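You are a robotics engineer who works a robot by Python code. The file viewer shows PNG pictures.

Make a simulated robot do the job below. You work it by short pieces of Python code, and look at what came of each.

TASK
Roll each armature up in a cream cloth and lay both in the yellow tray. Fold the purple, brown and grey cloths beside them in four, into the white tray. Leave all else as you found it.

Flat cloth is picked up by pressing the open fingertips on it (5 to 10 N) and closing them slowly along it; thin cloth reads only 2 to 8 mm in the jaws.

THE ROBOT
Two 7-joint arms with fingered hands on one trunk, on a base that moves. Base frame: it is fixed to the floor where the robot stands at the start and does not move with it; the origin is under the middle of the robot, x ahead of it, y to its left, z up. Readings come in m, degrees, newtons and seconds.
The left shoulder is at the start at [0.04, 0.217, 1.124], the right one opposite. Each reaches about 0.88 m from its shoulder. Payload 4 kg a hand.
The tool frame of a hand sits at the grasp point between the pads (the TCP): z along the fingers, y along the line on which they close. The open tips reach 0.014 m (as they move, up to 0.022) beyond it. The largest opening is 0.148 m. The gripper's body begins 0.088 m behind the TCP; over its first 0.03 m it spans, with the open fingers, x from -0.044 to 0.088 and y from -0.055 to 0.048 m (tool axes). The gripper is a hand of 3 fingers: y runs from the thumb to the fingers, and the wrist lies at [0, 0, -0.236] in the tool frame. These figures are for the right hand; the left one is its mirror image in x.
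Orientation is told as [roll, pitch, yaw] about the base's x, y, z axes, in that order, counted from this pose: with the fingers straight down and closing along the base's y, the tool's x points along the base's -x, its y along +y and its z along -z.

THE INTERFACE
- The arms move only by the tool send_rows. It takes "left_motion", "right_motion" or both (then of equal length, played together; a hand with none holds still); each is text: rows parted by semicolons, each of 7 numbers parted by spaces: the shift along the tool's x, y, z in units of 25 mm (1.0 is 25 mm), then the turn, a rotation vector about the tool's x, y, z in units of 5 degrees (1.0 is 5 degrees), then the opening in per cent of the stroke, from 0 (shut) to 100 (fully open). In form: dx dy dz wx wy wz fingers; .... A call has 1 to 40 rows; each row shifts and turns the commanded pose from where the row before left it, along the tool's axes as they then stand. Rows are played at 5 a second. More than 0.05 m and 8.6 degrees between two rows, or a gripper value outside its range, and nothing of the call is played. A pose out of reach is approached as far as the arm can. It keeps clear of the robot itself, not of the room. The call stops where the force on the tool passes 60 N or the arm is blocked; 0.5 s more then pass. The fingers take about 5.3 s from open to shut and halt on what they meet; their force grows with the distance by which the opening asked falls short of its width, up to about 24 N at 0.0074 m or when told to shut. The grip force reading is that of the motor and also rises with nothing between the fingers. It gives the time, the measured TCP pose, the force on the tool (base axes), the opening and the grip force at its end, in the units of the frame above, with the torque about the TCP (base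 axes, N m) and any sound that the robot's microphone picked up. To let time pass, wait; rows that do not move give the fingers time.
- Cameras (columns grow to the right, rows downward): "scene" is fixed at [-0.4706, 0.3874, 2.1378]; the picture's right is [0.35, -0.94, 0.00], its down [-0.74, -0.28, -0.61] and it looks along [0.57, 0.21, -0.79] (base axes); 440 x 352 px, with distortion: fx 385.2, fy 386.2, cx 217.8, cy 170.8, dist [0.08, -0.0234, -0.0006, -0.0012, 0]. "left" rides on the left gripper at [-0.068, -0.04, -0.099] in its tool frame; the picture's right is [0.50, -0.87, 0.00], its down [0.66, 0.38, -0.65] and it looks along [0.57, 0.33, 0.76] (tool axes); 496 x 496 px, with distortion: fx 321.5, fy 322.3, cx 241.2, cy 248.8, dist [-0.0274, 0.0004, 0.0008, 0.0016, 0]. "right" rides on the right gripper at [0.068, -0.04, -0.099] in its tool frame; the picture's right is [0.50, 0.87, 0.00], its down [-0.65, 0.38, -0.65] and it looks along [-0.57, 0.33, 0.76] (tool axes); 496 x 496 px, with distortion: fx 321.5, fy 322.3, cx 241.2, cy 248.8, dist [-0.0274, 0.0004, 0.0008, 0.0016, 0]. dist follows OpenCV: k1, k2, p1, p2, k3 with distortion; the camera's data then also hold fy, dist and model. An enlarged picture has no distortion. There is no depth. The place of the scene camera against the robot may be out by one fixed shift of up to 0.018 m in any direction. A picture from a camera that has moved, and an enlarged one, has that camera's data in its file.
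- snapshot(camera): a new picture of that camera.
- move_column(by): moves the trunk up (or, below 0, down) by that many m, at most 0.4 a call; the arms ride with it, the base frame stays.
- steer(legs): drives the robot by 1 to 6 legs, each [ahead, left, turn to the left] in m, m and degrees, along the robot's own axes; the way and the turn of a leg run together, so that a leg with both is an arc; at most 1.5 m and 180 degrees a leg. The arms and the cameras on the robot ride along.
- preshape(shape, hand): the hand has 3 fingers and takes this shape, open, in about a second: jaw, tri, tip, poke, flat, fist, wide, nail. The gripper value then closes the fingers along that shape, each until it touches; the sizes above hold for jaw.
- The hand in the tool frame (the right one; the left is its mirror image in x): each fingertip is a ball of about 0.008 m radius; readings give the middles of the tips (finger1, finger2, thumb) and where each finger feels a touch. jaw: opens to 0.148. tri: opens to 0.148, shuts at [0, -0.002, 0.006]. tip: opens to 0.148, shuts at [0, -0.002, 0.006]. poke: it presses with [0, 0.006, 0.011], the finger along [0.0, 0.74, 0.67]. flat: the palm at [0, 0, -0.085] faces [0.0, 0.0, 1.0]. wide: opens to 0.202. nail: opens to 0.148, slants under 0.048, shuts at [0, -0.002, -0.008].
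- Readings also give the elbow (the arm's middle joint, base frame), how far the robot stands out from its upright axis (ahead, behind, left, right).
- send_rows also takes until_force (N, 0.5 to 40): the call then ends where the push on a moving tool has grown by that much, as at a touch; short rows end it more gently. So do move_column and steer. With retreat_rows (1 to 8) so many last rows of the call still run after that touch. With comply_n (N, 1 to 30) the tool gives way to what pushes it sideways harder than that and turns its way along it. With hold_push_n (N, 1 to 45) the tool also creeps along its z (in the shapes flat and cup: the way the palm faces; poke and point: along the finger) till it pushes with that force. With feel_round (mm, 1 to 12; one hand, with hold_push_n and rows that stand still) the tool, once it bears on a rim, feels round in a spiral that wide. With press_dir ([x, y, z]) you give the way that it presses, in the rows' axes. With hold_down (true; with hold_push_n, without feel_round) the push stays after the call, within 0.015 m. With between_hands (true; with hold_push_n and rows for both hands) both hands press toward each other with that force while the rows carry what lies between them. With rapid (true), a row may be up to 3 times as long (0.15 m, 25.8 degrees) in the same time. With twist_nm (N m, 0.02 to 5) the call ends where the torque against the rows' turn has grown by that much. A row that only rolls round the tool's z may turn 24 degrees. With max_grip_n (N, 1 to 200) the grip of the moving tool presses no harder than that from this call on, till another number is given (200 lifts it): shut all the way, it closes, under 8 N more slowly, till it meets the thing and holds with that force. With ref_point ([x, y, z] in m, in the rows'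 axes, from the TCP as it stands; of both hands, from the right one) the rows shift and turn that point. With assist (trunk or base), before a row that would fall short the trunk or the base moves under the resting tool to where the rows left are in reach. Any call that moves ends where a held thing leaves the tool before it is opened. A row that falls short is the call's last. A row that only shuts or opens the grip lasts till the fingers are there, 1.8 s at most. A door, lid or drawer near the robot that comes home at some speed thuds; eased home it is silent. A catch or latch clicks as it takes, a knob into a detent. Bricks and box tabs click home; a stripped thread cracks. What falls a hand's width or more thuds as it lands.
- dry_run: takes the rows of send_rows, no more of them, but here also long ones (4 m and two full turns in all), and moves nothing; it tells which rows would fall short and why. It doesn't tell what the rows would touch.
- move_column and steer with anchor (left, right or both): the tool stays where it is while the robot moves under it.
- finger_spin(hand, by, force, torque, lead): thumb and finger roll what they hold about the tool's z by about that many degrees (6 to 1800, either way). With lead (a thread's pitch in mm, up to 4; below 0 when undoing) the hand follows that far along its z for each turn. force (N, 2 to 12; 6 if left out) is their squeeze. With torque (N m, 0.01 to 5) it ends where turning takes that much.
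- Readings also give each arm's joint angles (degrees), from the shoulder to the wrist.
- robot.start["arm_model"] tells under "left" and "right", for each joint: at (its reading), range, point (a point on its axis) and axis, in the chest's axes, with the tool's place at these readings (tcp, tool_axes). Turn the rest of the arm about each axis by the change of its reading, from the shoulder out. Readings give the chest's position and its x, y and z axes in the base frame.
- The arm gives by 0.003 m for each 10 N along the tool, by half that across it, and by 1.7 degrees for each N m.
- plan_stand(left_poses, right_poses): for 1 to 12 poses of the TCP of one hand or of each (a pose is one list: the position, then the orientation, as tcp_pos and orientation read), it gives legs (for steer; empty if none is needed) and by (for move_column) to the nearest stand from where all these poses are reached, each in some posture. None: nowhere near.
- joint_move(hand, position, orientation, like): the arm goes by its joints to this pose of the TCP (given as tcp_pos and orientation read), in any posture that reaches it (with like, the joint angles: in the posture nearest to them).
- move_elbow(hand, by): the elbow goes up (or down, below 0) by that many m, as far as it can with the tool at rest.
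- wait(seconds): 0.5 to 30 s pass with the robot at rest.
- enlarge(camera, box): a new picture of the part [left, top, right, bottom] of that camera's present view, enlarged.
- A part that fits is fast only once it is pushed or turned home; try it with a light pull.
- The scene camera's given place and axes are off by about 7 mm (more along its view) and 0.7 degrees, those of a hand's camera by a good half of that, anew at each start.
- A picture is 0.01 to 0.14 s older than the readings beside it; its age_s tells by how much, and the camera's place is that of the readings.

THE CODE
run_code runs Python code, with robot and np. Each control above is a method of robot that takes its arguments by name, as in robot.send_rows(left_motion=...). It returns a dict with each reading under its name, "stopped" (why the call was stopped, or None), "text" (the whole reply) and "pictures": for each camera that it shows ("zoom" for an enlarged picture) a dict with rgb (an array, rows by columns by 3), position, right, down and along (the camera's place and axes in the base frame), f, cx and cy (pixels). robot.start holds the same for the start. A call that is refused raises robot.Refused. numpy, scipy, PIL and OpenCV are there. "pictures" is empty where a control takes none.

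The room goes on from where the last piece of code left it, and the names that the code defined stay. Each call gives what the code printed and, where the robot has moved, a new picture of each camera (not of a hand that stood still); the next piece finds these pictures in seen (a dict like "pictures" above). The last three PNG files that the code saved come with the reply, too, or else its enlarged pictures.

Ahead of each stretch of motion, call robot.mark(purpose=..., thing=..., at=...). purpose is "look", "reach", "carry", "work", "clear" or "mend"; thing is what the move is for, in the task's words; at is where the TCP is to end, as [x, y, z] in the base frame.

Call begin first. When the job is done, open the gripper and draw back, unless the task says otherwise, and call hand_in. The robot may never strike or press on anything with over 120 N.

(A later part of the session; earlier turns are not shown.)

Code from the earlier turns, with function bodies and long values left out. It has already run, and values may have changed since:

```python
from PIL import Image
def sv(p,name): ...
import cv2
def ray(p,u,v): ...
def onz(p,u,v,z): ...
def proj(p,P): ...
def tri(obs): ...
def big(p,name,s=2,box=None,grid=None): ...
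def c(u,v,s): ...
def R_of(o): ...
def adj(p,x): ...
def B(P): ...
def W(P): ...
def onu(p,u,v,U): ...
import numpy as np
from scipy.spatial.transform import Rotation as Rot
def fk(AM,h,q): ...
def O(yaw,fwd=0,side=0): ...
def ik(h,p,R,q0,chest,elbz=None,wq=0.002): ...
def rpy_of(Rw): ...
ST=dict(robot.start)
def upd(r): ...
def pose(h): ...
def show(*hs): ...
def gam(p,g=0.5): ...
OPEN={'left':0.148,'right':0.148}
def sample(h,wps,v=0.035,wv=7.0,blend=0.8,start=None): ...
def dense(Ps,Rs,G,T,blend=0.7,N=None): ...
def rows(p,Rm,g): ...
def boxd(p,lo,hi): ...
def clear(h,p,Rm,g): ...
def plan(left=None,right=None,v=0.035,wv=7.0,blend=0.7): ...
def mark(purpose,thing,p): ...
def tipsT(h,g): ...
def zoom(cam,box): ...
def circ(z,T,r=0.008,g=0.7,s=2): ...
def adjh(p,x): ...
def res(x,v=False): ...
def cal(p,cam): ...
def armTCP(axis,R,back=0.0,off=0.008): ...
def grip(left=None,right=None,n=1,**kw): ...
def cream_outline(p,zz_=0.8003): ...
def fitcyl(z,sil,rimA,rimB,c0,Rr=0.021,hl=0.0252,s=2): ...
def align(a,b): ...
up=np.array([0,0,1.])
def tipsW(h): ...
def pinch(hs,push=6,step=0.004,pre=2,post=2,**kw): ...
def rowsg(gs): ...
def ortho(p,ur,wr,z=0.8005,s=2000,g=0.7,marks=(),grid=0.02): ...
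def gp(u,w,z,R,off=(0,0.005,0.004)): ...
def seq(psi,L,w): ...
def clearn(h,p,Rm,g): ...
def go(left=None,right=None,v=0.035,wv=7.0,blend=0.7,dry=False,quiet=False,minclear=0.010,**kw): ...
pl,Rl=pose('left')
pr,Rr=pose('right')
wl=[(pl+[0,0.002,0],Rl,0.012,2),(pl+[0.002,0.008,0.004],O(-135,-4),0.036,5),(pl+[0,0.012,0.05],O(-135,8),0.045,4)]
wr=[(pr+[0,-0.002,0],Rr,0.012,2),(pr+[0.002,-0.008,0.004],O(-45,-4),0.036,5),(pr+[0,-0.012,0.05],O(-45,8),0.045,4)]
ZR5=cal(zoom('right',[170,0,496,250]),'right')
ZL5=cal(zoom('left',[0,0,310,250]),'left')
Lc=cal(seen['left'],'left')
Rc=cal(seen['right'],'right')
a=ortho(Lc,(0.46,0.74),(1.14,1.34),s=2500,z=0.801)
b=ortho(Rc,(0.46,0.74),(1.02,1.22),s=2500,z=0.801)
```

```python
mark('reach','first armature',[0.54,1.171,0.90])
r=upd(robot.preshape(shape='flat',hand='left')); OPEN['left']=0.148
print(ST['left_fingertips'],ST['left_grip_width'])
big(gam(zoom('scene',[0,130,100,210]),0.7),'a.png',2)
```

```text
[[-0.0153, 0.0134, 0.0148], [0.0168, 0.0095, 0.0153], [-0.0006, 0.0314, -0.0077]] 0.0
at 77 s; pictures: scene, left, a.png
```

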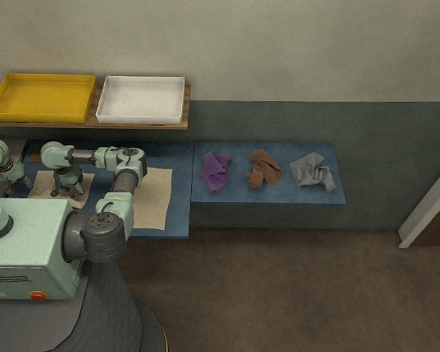

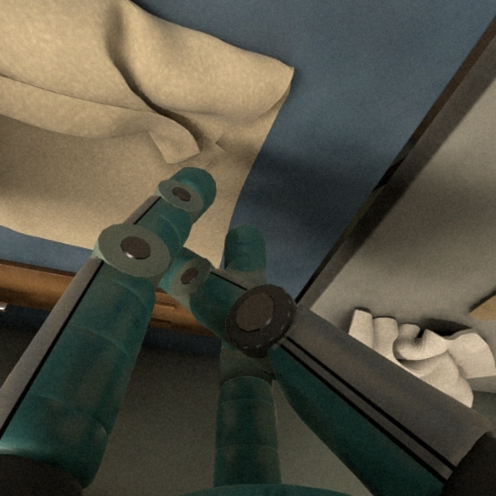

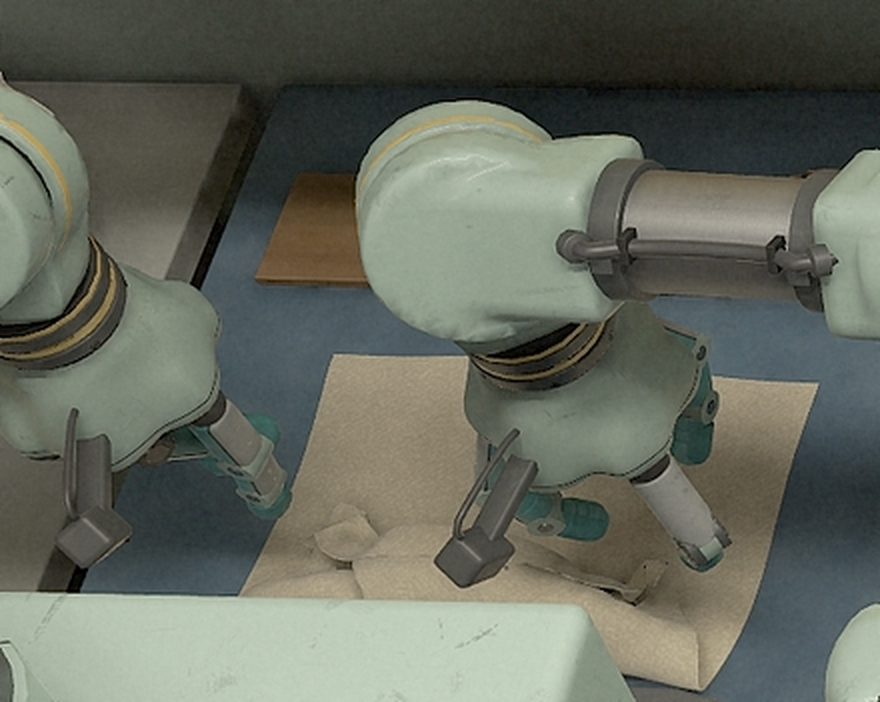

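```python
Lc=cal(seen['left'],'left'); p,R=pose('left')
def intool(pic,uv,h,n,dist):
    p,R=pose(h); o,d=ray(pic,*uv); o=R.T@(B(o)-p); d=R.T@B(d); n=np.array(n); return o+d*(dist-o@n)/(d@n)
print('thumb j2',intool(Lc,(254,311),'left',[1,0,0],-0.012),'j3',intool(Lc,(190,275),'left',[1,0,0],-0.010))
n1=np.array([-0.5,-0.866,0]); print('f1 j2',intool(Lc,(135,248),'left',n1,0.011),'j3',intool(Lc,(182,195),'left',n1,0.010))
ch=B(ST['chest position']); print(ch)
for psi,t in [(-90,65),(15,72),(-195,72)]:
    for u in (0.53,0.75):
        for ez in (0.98,1.08):
            q0=np.array([30,45,-70,115,20,-85,60+ (psi+90)*0.9])
            q,e,el,wr=ik('left',np.array([u,1.171,0.86]),O(psi,t),q0,ch,ez); print(psi,u,ez,q.round(),round(e,4),el.round(2),wr.round(2))
```

```text
thumb j2 [-0.012  -0.0089 -0.0502] j3 [-0.01    0.0134 -0.0264]
f1 j2 [-0.0349  0.0074 -0.0424] j3 [-0.0282  0.0048 -0.0137]
[0.092  1.0104 1.2729]
-90 0.53 0.98 [ 13.  38. -66. 122. -11. -86. 105.] 0.0 [0.21 1.43 0.98] [0.32 1.17 0.96]
-90 0.53 1.08 [  54.   36. -121.  122.   12. -117.  155.] 0.0 [0.37 1.42 1.08] [0.32 1.17 0.96]
-90 0.75 0.98 [ 29.  21. -48.  85.  -4. -55.  77.] 0.0 [0.31 1.34 0.98] [0.54 1.17 0.96]
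-90 0.75 1.08 [ 54.  30. -93.  85.   3. -66. 119.] 0.0 [0.4  1.38 1.08] [0.54 1.17 0.96]
15 0.53 0.98 [-14.  17. -28. 118. -30. -48. 172.] 0.0002 [0.07 1.32 0.92] [0.31 1.17 0.93]
15 0.53 1.08 [-14.  17. -28. 118. -30. -48. 172.] 0.0005 [0.07 1.32 0.92] [0.31 1.17 0.93]
15 0.75 0.98 [ 20.  14. -32.  82. -20. -41. 172.] 0.0001 [0.28 1.3  0.95] [0.53 1.17 0.93]
15 0.75 1.08 [ 20.  14. -32.  82. -20. -41. 172.] 0.0006 [0.28 1.3  0.95] [0.53 1.17 0.93]
-195 0.53 0.98 [ 13.  38. -71. 118. -23. -85.   8.] 0.0 [0.21 1.43 0.98] [0.31 1.17 0.93]
-195 0.53 1.08 [  56.   31. -130.  118.   13. -127.   64.] 0.0 [0.39 1.39 1.08] [0.31 1.17 0.93]
-195 0.75 0.98 [ 29.  22. -52.  82. -19. -51. -14.] 0.0 [0.31 1.34 0.98] [0.53 1.17 0.93]
-195 0.75 1.08 [  55.   28. -101.   82.   -6.  -70.   28.] 0.0 [0.4  1.37 1.08] [0.53 1.17 0.93]
at 77 s; pictures: none, as the robot has not moved
```

```python
Rroll=Rot.from_euler('z',-3,degrees=True).as_matrix()@O(-210,68)
TIP1=np.array([-0.0153,0.0134,0.0148])
ph=np.array([0.543,1.171,0.872])-Rroll@TIP1
Rw=Rot.from_euler('z',60,degrees=True).as_matrix()@O(-30,15)
wl=[(np.array([0.54,1.22,0.905]),O(-175,40),0.148),(ph,Rroll,0.148)]
wr=[(np.array([0.545,1.01,0.91]),O(-5,8,5),0.06),(np.array([0.55,0.98,0.92]),Rw,0.076)]
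D=go(left=wl,right=wr,dry=True)
```

```text
left 16 rows shelf 0.059 body-table 0.078 tips-table 0.010
right 16 rows shelf 0.067 body-table 0.140 tips-table 0.064
every row is in reach
left fingertips at the last pose, as now bent (base frame): [[0.126, 1.285, 0.872], [0.14, 1.276, 0.9], [0.114, 1.257, 0.884]]
right fingertips at the last pose, as now bent (base frame): [[0.166, 1.098, 0.91], [0.2, 1.137, 0.922], [0.219, 1.089, 0.91]]
at 77 s; pictures: scene
```

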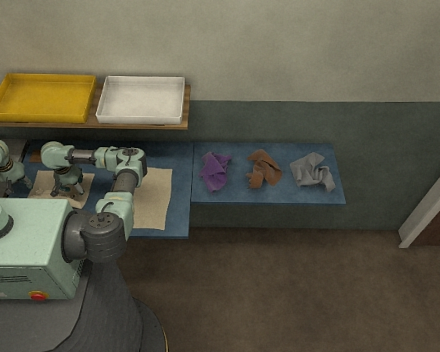

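```python
mark('reach','first armature',ph)
r=go(left=wl,right=wr); show(); print(tipsW('left'))
big(gam(zoom('right',[100,100,400,400]),0.7),'a.png',2)
```

```text
left 16 rows shelf 0.059 body-table 0.078 tips-table 0.010
right 16 rows shelf 0.067 body-table 0.140 tips-table 0.064
t 80.5 stopped None base [0.0863 1.0096] 18.6 chest z 1.2735
left [0.537  1.1745 0.8957] rpy [-50.9  53.2 120.3] F [ 3.7  2.  -0.2] w 0.0 g 0.1 q [  40.   44. -100.  128.   -1. -105.   11.] elb [0.31 1.45 1.06]
right [0.5493 0.9799 0.9199] rpy [  7.7 -13.3  29. ] F [-0.4 -0.4 -0.4] w 0.0754 g 0.0 q [ 65.  25. -80. 108.  92. -98. -11.] elb [0.43 0.66 1.13]
[[0.5444 1.1697 0.8744]
 [0.5543 1.1593 0.8984]
 [0.5178 1.1455 0.8848]]
at 81 s; pictures: scene, right, left, a.png
```

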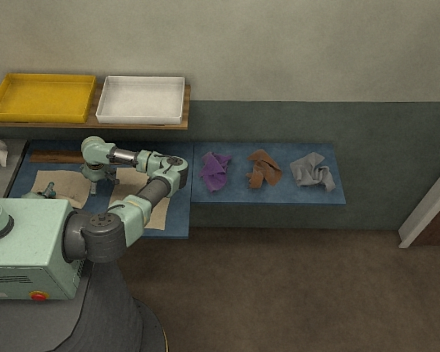

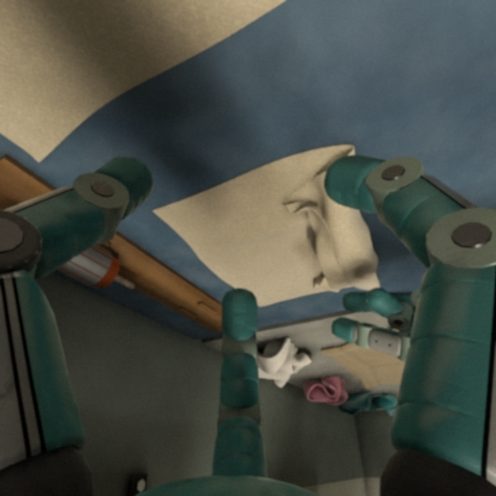

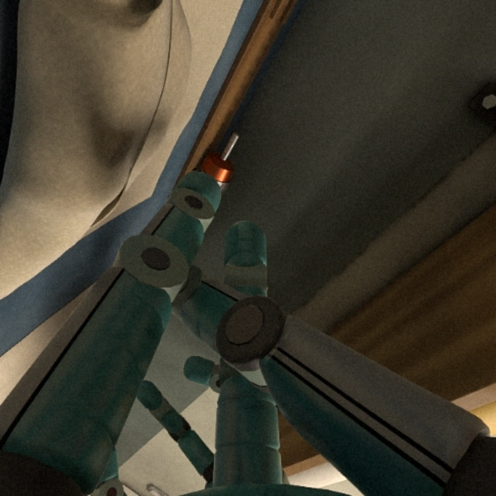

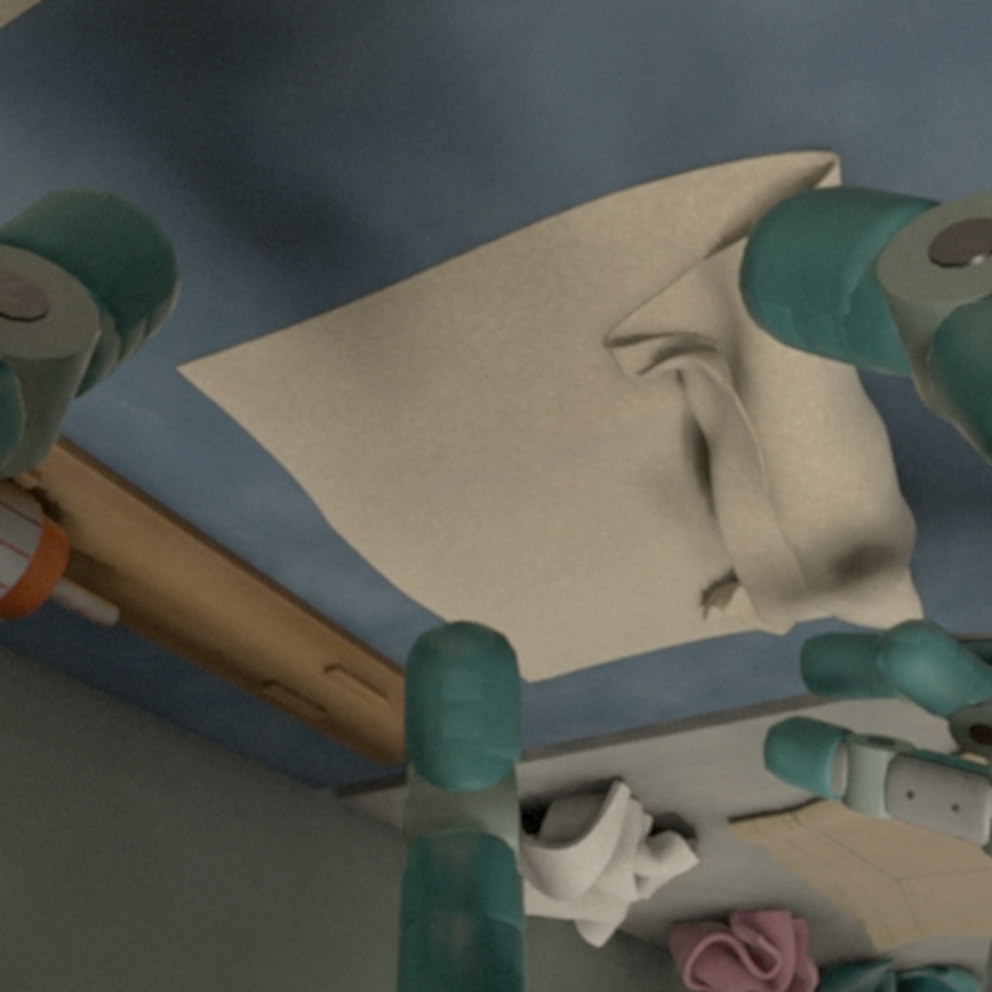

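```python
def overlay(pic,curves,s=2,g=0.7,flip=False):
    im=np.array(Image.fromarray(gam(pic,g)['rgb']).resize((int(pic['rgb'].shape[1]*s),int(pic['rgb'].shape[0]*s)),Image.LANCZOS))
    for cv in curves:
        uv=(proj(pic,W(np.atleast_2d(cv)))+.5)*s-.5
        if len(uv)==1: cv2.circle(im,tuple(np.round(uv[0]).astype(int).tolist()),3,(255,0,0),-1)
        else: cv2.polylines(im,[np.round(uv).astype(np.int32)],False,(255,0,0),1)
    return im[::-1,::-1].copy() if flip else im
def rings(cc,yaw=0,r=0.023,ws=(-0.025,0.025)):
    th=np.linspace(0,2*np.pi,30); a=np.array([np.sin(np.radians(yaw)),np.cos(np.radians(yaw)),0]); b=np.cross(a,up)
    return [np.array(cc)+a*w+r*(np.outer(np.cos(th),b)+np.outer(np.sin(th),up)) for w in ws]
zR=cal(zoom('right',[240,150,420,330]),'right'); Lc=cal(seen['left'],'left')
cv=rings([0.54,1.171,0.8215],4)
Image.fromarray(overlay(zR,cv,1.6,flip=True)).save('a.png'); Image.fromarray(overlay(Lc,cv,1.6,flip=True)).save('b.png')
```

```text
at 81 s; pictures: a.png, b.png
```

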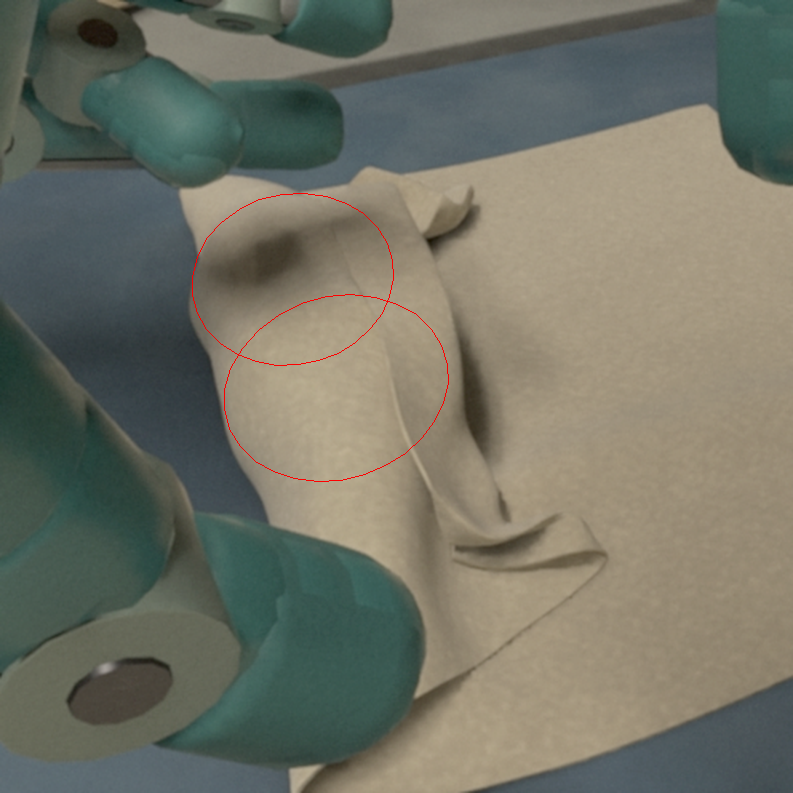

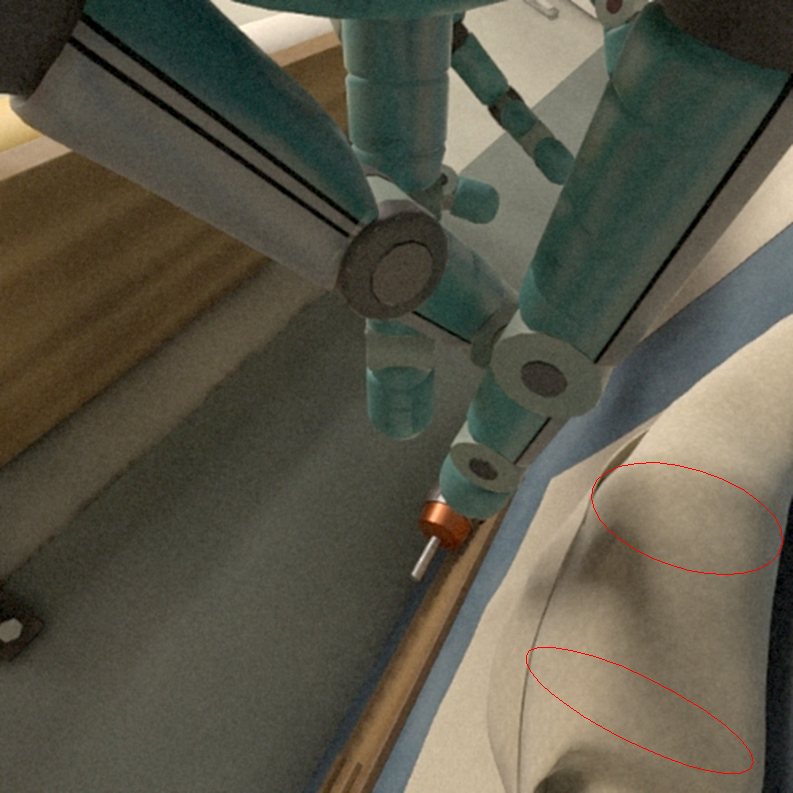

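```python
p1=np.array([0.538,1.171,0.8525])-Rroll@TIP1
mark('reach','first armature',p1)
r=go(left=[(p1+up*0.008,Rroll,None,2),(p1-up*0.004,Rroll,None,4)],blend=0,until_force=3); show('left'); print(tipsW('left'))
def stroke(h,s,R,alpha=10,head=-3,push=7,step=0.008,**kw):
    p,_=pose(h); a=np.radians(alpha); hd=np.array([np.cos(np.radians(head)),np.sin(np.radians(head)),0])
    d=hd*s*(1+np.cos(a))-up*s*np.sin(a)
    mark('work',kw.pop('thing','first armature'),p+d)
    return go(**{h:[(p,R,None,2),(p+d,R,None)]},v=step,blend=0.4,hold_push_n=push,press_dir=(R.T@-up).round(4).tolist(),**kw)
```

```text
left 6 rows shelf 0.227 body-table 0.055 tips-table -0.013
t 82.3 stopped None base [0.0863 1.0096] 18.6 chest z 1.2735
left [0.5319 1.1751 0.8728] rpy [-51.4  53.5 119.5] F [4.2 1.5 0. ] w 0.0 g 0.1 q [  39.   44. -101.  124.   -6. -102.   13.] elb [0.31 1.45 1.05]
[[0.5394 1.1702 0.8516]
 [0.5491 1.1598 0.8757]
 [0.5126 1.1462 0.8618]]
at 82 s; pictures: scene, left
```

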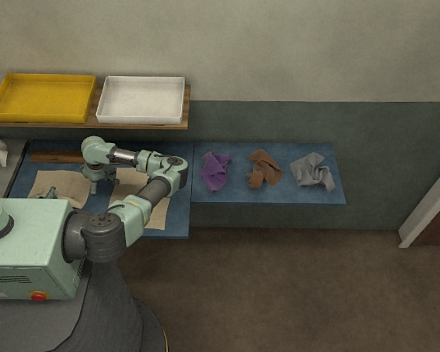

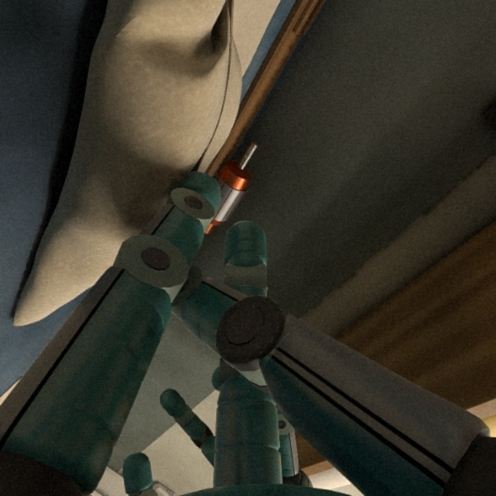

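```python
def stroke(h,s,R,alpha=10,head=-3,push=7,step=0.008,pre=3,**kw):
    p,Rn=pose(h); a=np.radians(alpha); hd=np.array([np.cos(np.radians(head)),np.sin(np.radians(head)),0])
    d=hd*s*(1+np.cos(a))-up*s*np.sin(a)
    mark('work',kw.pop('thing','first armature'),p+d)
    return go(**{h:[(p,Rn,None,pre),(p+d,Rn,None)]},v=step,blend=0.4,hold_push_n=push,press_dir=(Rn.T@-up).round(4).tolist(),**kw)
r=stroke('left',0.036,Rroll,pre=4); show('left'); print(tipsW('left'),r.get('left_touch'))
zR=cal(zoom('right',[190,140,410,360]),'right'); Image.fromarray(overlay(zR,rings([0.574,1.169,0.8215],4),1.6,flip=True)).save('a.png')
```

```text
left 15 rows shelf 0.206 body-table 0.048 tips-table -0.019
t 85.9 stopped None base [0.0863 1.0096] 18.6 chest z 1.2735
left [0.6048 1.172  0.87  ] rpy [-51.6  53.4 119.3] F [ 4.4  3.3 10.5] w 0.0 g 0.0 q [ 46.  41. -99. 114.  -3. -90.  10.] elb [0.34 1.44 1.06]
[[0.6117 1.1679 0.8447]
 [0.6221 1.1566 0.8729]
 [0.5856 1.1431 0.8589]] [[-0.0327, 0.0205, -0.019], None, None]
at 86 s; pictures: scene, left, a.png
```

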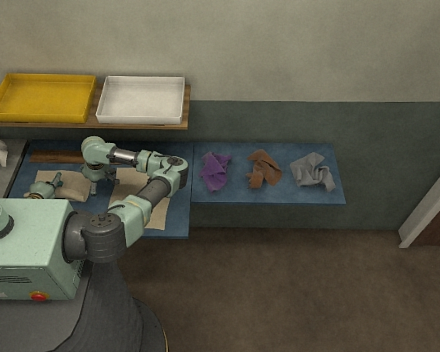

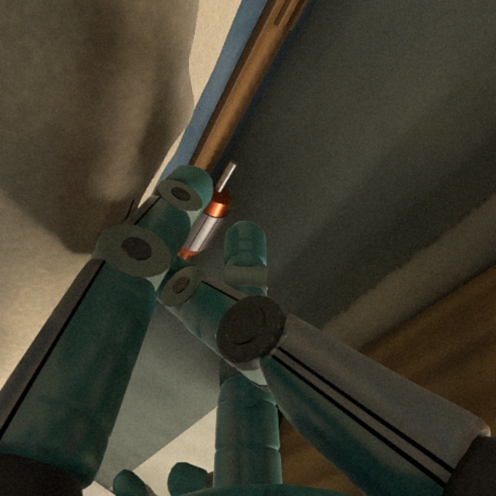

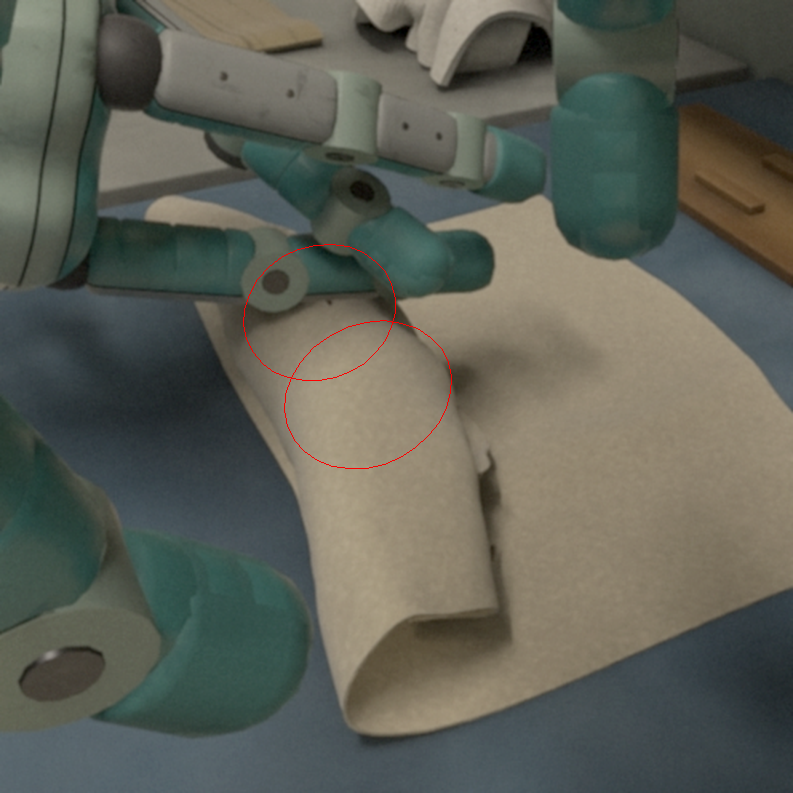

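```python
r=stroke('left',0.040,Rroll,pre=1,alpha=8); show('left'); print(tipsW('left'),r.get('left_touch'))
zR=cal(zoom('right',[150,140,390,380]),'right'); Image.fromarray(overlay(zR,rings([0.614,1.167,0.8225],4),1.6,flip=True)).save('a.png')
```

```text
left 13 rows shelf 0.173 body-table 0.046 tips-table -0.021
t 89.0 stopped None base [0.0863 1.0095] 18.6 chest z 1.2735
left [0.6832 1.1676 0.8562] rpy [-51.4  53.5 119.4] F [3.1 1.7 0.3] w 0.0 g 0.1 q [ 51.  36. -98.  99.  -4. -77.   8.] elb [0.37 1.41 1.07]
[[0.6905 1.1629 0.8343]
 [0.7004 1.1523 0.8591]
 [0.6639 1.1387 0.8452]] None
at 89 s; pictures: scene, left, a.png
```

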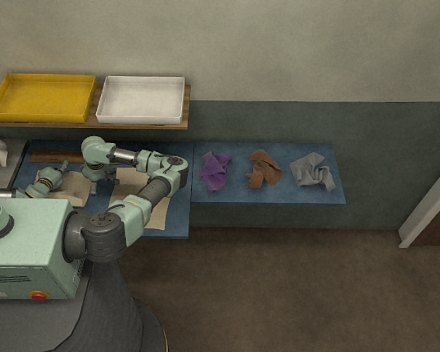

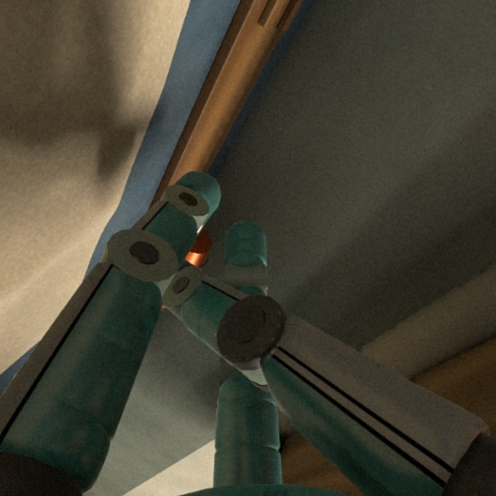

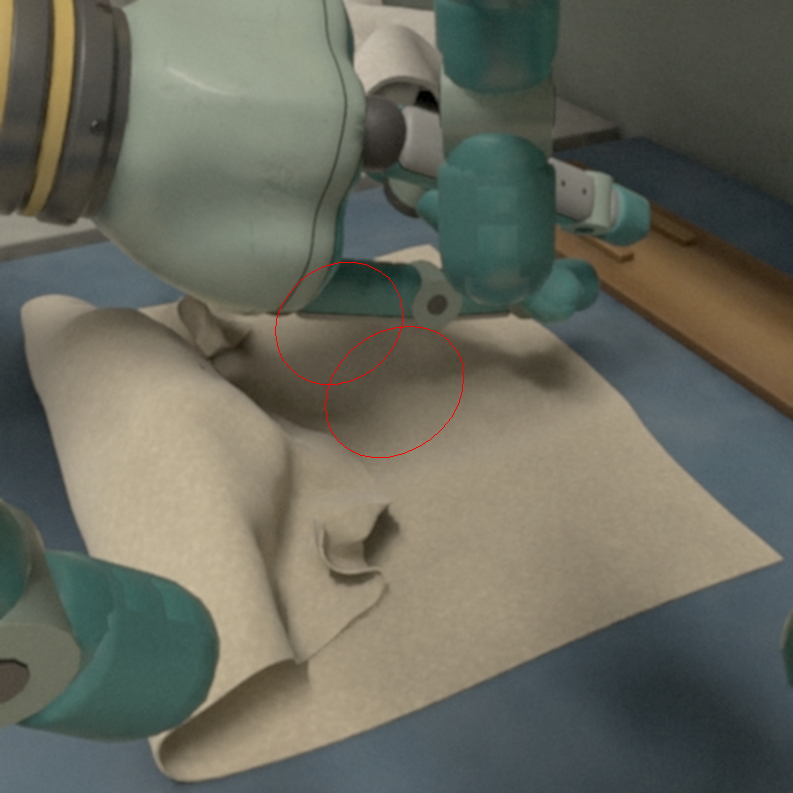

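```python
p,R=pose('left')
Rroll=Rot.from_euler('z',-3,degrees=True).as_matrix()@O(-210,82)
ph=np.array([0.530,1.171,0.868])-Rroll@TIP1
mark('mend','first armature',ph)
r=go(left=[(p+[-0.005,0,0.035],R,None,3),(ph+[0.02,0,0.012],Rroll,None),(ph,Rroll,None,2)]); show('left'); print(tipsW('left'))
zR=cal(zoom('right',[220,130,420,330]),'right'); Image.fromarray(overlay(zR,rings([0.545,1.171,0.8215],4),1.8,flip=True)).save('a.png')
big(gam(zoom('scene',[15,155,105,215]),0.7),'b.png',2)
```

```text
left 12 rows shelf 0.156 body-table 0.038 tips-table -0.030
t 92.0 stopped None base [0.0863 1.0096] 18.6 chest z 1.2736
left [0.5176 1.1758 0.8905] rpy [-73.6  59.1 101.2] F [ 4.2  2.  -0.3] w 0.0 g 0.1 q [  31.   43. -100.  120.  -24. -105.   18.] elb [0.28 1.45 1.02]
[[0.5298 1.1708 0.871 ]
 [0.5337 1.1606 0.8976]
 [0.5015 1.1466 0.8758]]
at 92 s; pictures: scene, left, a.png, b.png
```

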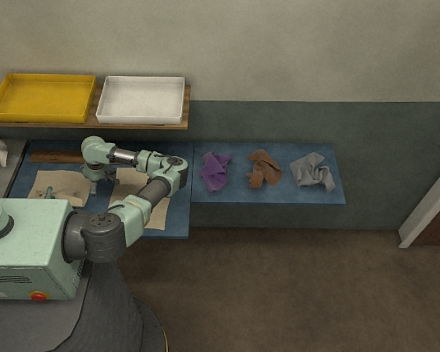

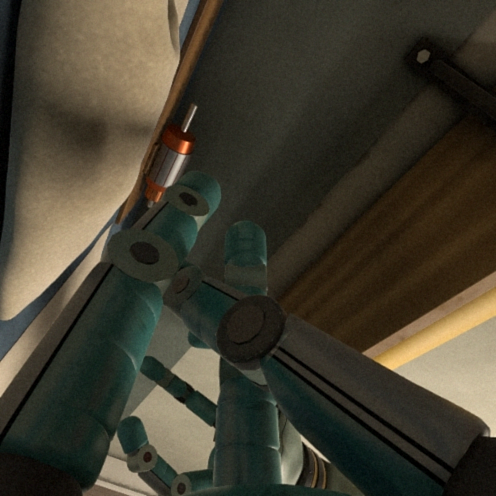

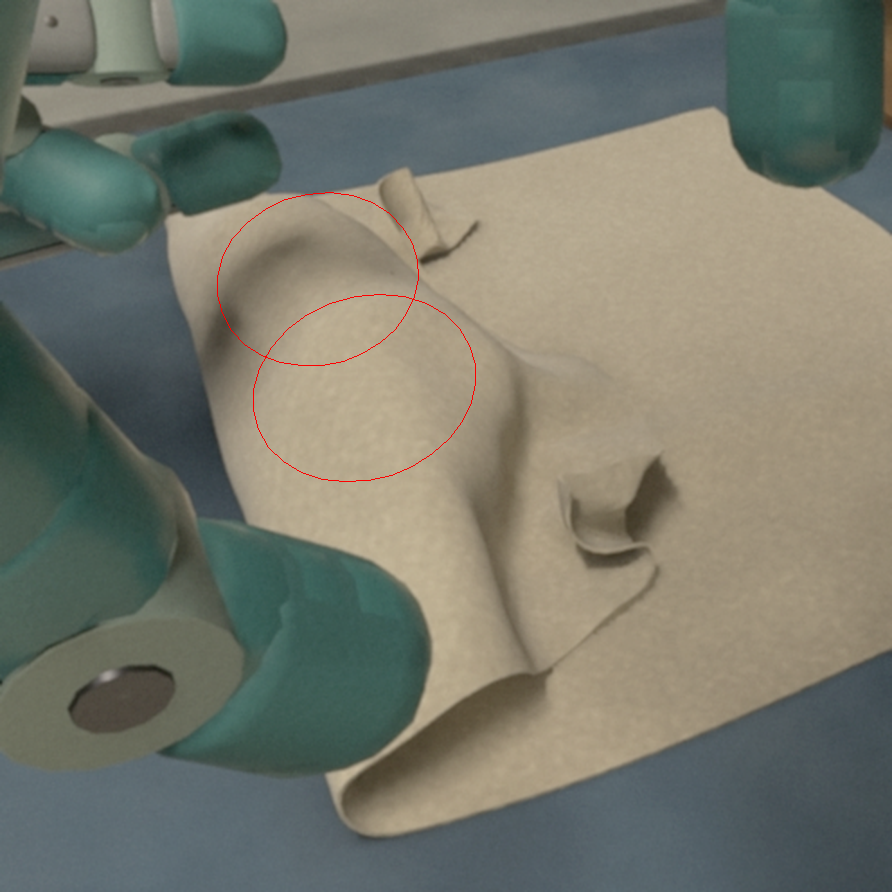

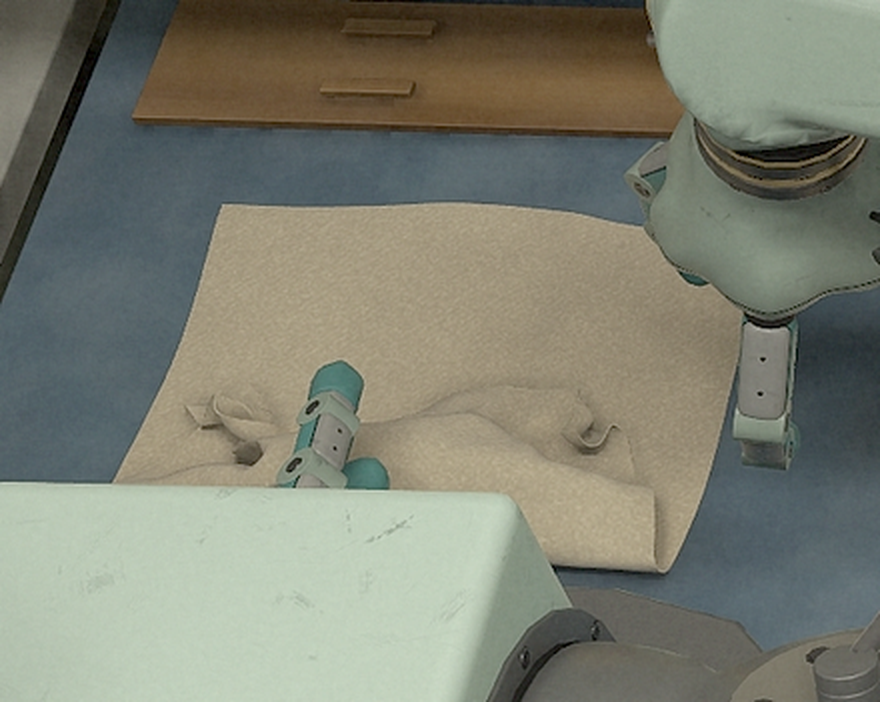

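```python
zS=cal(zoom('scene',[30,175,100,210]),'scene'); Lc=cal(seen['left'],'left')
def armcurves(cc,yaw):
    a=np.array([np.sin(np.radians(yaw)),np.cos(np.radians(yaw)),0])
    return rings(cc,yaw,0.0225)+rings(cc,yaw,0.018,(-0.04,0.04))+[np.array([np.array(cc)-a*0.076,np.array(cc)+a*0.076])]
cv=armcurves([0.545,1.168,0.8215],-18)
Image.fromarray(overlay(zR,cv,1.6,flip=True)).save('a.png'); Image.fromarray(overlay(zS,cv,2,g=1.0)).save('b.png'); Image.fromarray(overlay(Lc,cv,1.6,flip=True)).save('c.png')
```

```text
at 92 s; pictures: a.png, b.png, c.png
```

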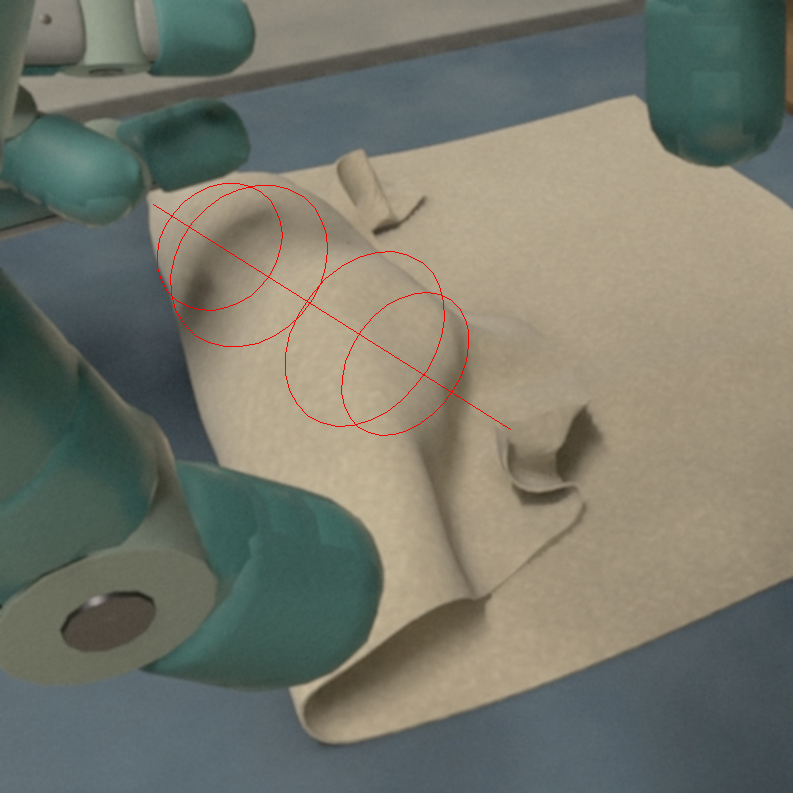

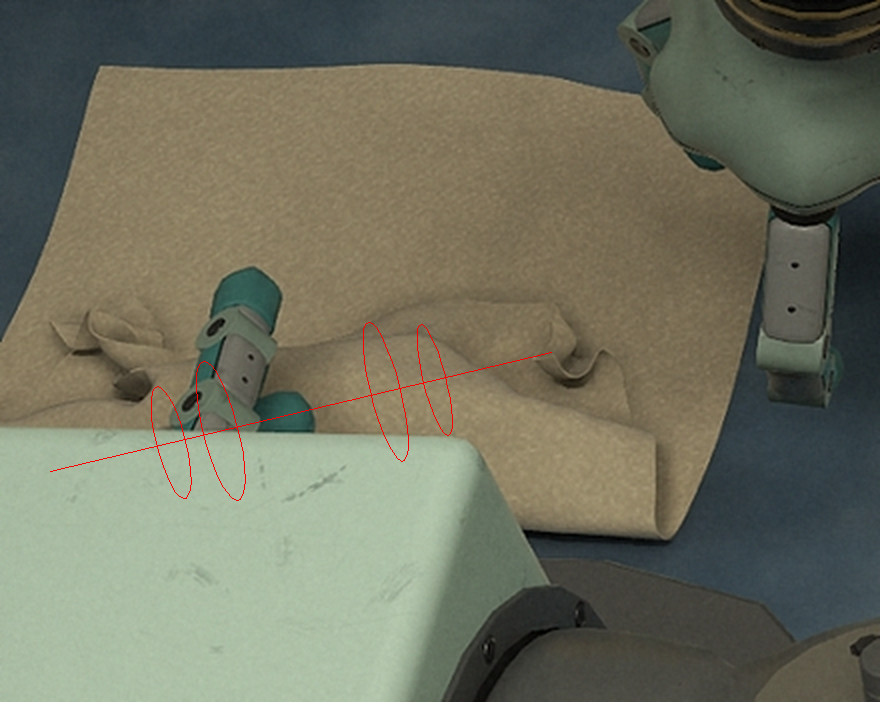

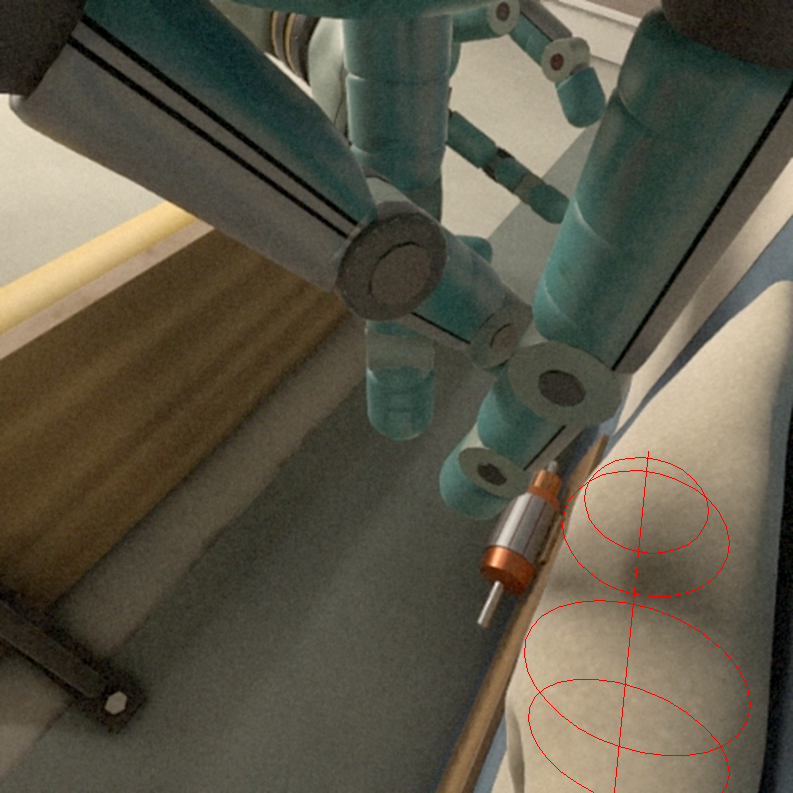

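```python
p,R=pose('left')
Rg=O(-151,15); Cc=np.array([0.542,1.168,0.8215])
pg=armTCP(Cc,Rg,0.001,0.012)
mark('mend','first armature',pg)
r=go(left=[(np.array([0.515,1.172,0.912]),O(-180,48),None),(pg-Rg[:,2]*0.065,Rg,None)]); 
r=upd(robot.preshape(shape='jaw',hand='left')); OPEN['left']=0.148; show('left')
```

```text
left 15 rows shelf 0.138 body-table 0.046 tips-table 0.001
t 96.4 stopped None base [0.0863 1.0096] 18.6 chest z 1.2736
left [0.512  1.1677 0.8875] rpy [   7.2   13.2 -150. ] F [1.1 0.2 0.1] w 0.1476 g 0.1 q [  34.   32.  -50.  125.   90. -139.   54.] elb [0.33 1.4  1.02]
at 96 s; pictures: scene, left
```

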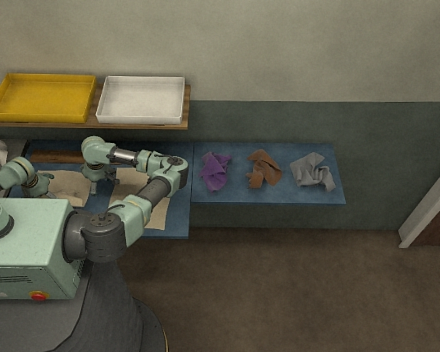

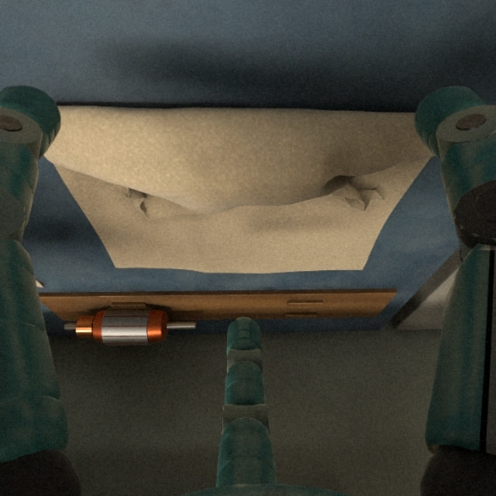

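```python
zL=cal(zoom('left',[90,50,410,370]),'left')
cv=armcurves([0.542,1.168,0.8215],-15)
Image.fromarray(overlay(zL,cv,2,g=0.8,flip=True)).save('a.png')
```

```text
at 96 s; pictures: a.png
```

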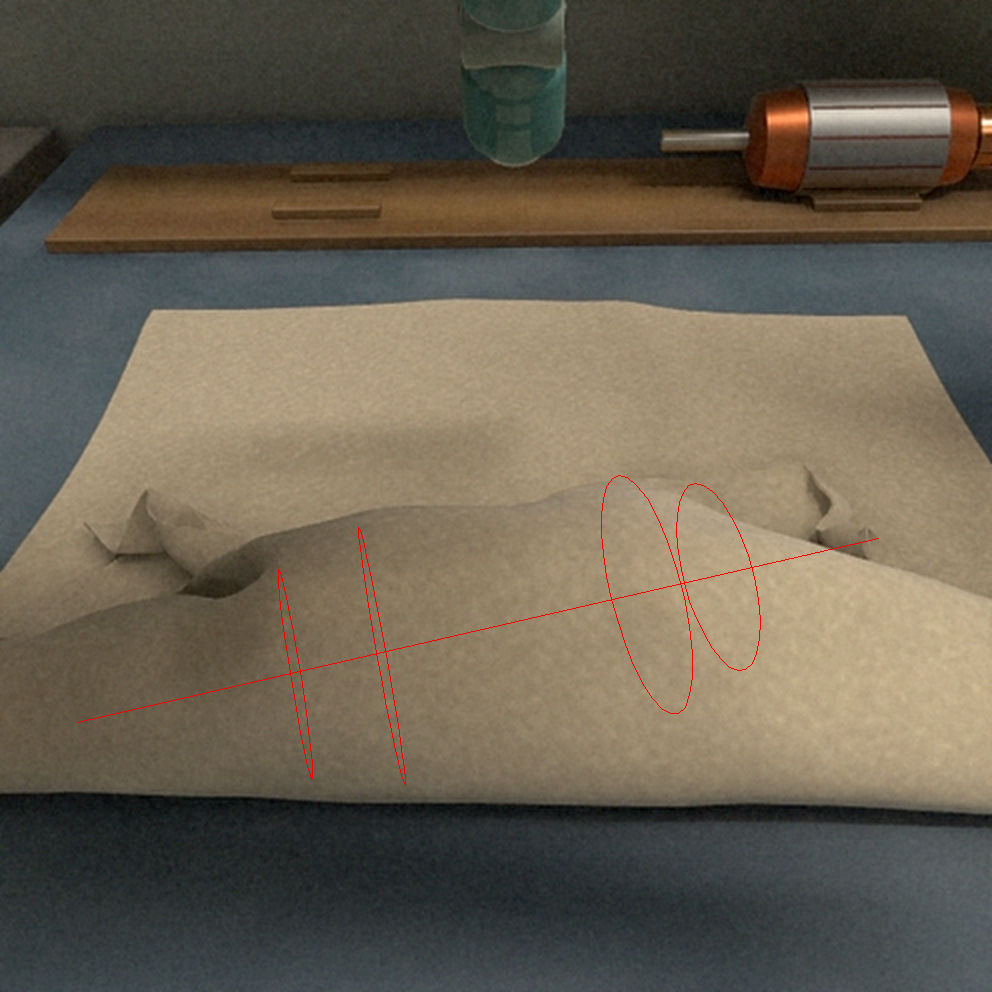

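```python
Rg=O(-152,12); pg=armTCP(Cc,Rg,0.0,0.011)
mark('mend','first armature',pg)
r=go(left=[(pg-Rg[:,2]*0.035,Rg,0.092,10),(pg,Rg,0.088,4)],blend=0.5); show('left')
r=grip(left=0.0,n=2,max_grip_n=10); show('left'); print(tipsW('left'),r.get('left_touch'))
zR=cal(zoom('right',[220,130,420,330]),'right'); Image.fromarray(overlay(zR,armcurves([0.542,1.168,0.8215],2),1.8,flip=True)).save('a.png')
```

```text
left 16 rows shelf 0.118 body-table 0.083 tips-table 0.006
t 100.1 stopped None base [0.0863 1.0096] 18.6 chest z 1.2736
left [0.5297 1.1676 0.8256] rpy [   6.    10.6 -151.4] F [ 1.3 -0.2  0.8] w 0.088 g 0.1 q [  27.   28.  -45.  113.   76. -127.   34.] elb [0.3  1.38 0.99]
t 104.1 stopped None base [0.0863 1.0096] 18.6 chest z 1.2736
left [0.5298 1.1668 0.8251] rpy [   5.9   10.5 -151.4] F [0.6 1.1 0.6] w 0.0464 g 10.0 q [  27.   28.  -45.  113.   76. -127.   35.] elb [0.3  1.37 0.99]
[[0.518  1.1543 0.8197]
 [0.5722 1.163  0.8279]
 [0.519  1.1901 0.8177]] [[-0.0109, 0.0074, 0.0045], [0.0283, 0.0191, 0.0062], [0.0032, -0.0217, 0.0048]]
at 104 s; pictures: scene, left, a.png
```

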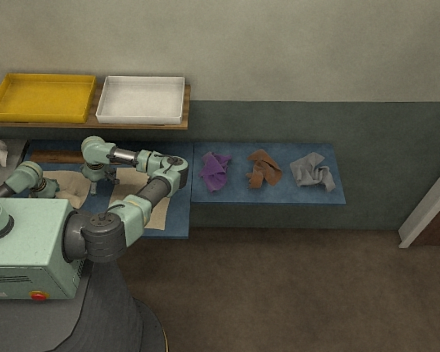

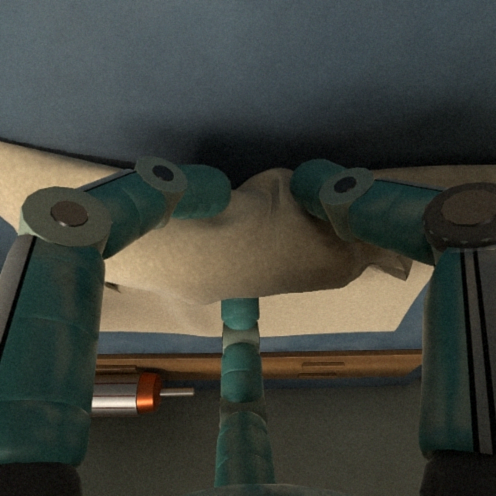

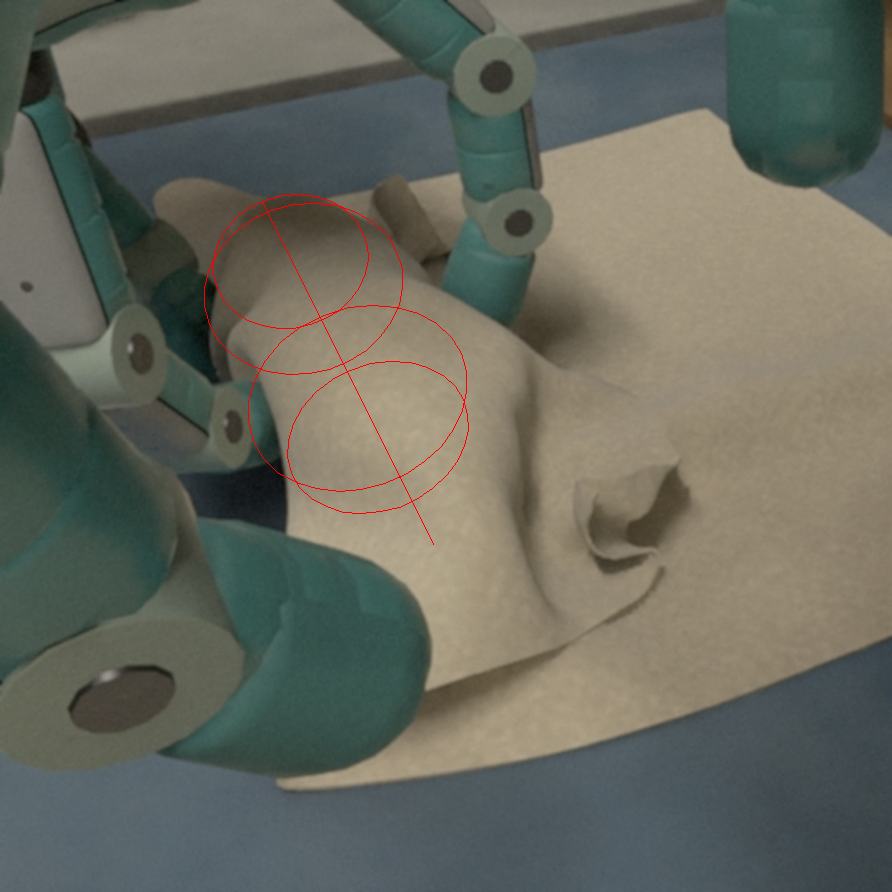

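```python
p,R=pose('left'); C0=np.array([0.545,1.167,0.8215])
def about(p,R,C,Q,d): return C+np.array(d)+Q@(p-C),Q@R
Q1=Rot.from_euler('z',-13,degrees=True).as_matrix()
Q2=Rot.from_euler('y',24,degrees=True).as_matrix()@Q1
a=about(p,R,C0,np.eye(3),[0,0,0.002]); b=about(p,R,C0,Q1,[0,0,0.004]); c_=about(p,R,C0,Q2,[0.010,0,0.001])
mark('work','first armature',c_[0])
r=go(left=[(*a,0,2),(*b,0,4),(*c_,0,5)],blend=0.5,max_grip_n=18); show('left'); print(tipsW('left'),r.get('left_touch'))
zR=cal(zoom('right',[220,130,420,330]),'right'); Image.fromarray(overlay(zR,armcurves([0.555,1.167,0.8215],0),1.8,flip=True)).save('a.png')
```

```text
left 13 rows shelf 0.025 body-table 0.083 tips-table 0.011
t 107.3 stopped None base [0.0863 1.0096] 18.6 chest z 1.273
left [0.544  1.1693 0.8366] rpy [  -0.3  -12.3 -164.5] F [-2.2 -1.   7.1] w 0.0363 g 18.1 q [  44.   26.  -51.   89.  109. -134.   23.] elb [0.38 1.36 1.04]
[[0.5332 1.1712 0.8393]
 [0.5792 1.1525 0.8232]
 [0.5389 1.1854 0.8335]] [[-0.0055, -0.0029, 0.0091], [0.0278, 0.0207, 0.0084], [0.0045, -0.0127, 0.0041]]
at 107 s; pictures: scene, left, a.png
```

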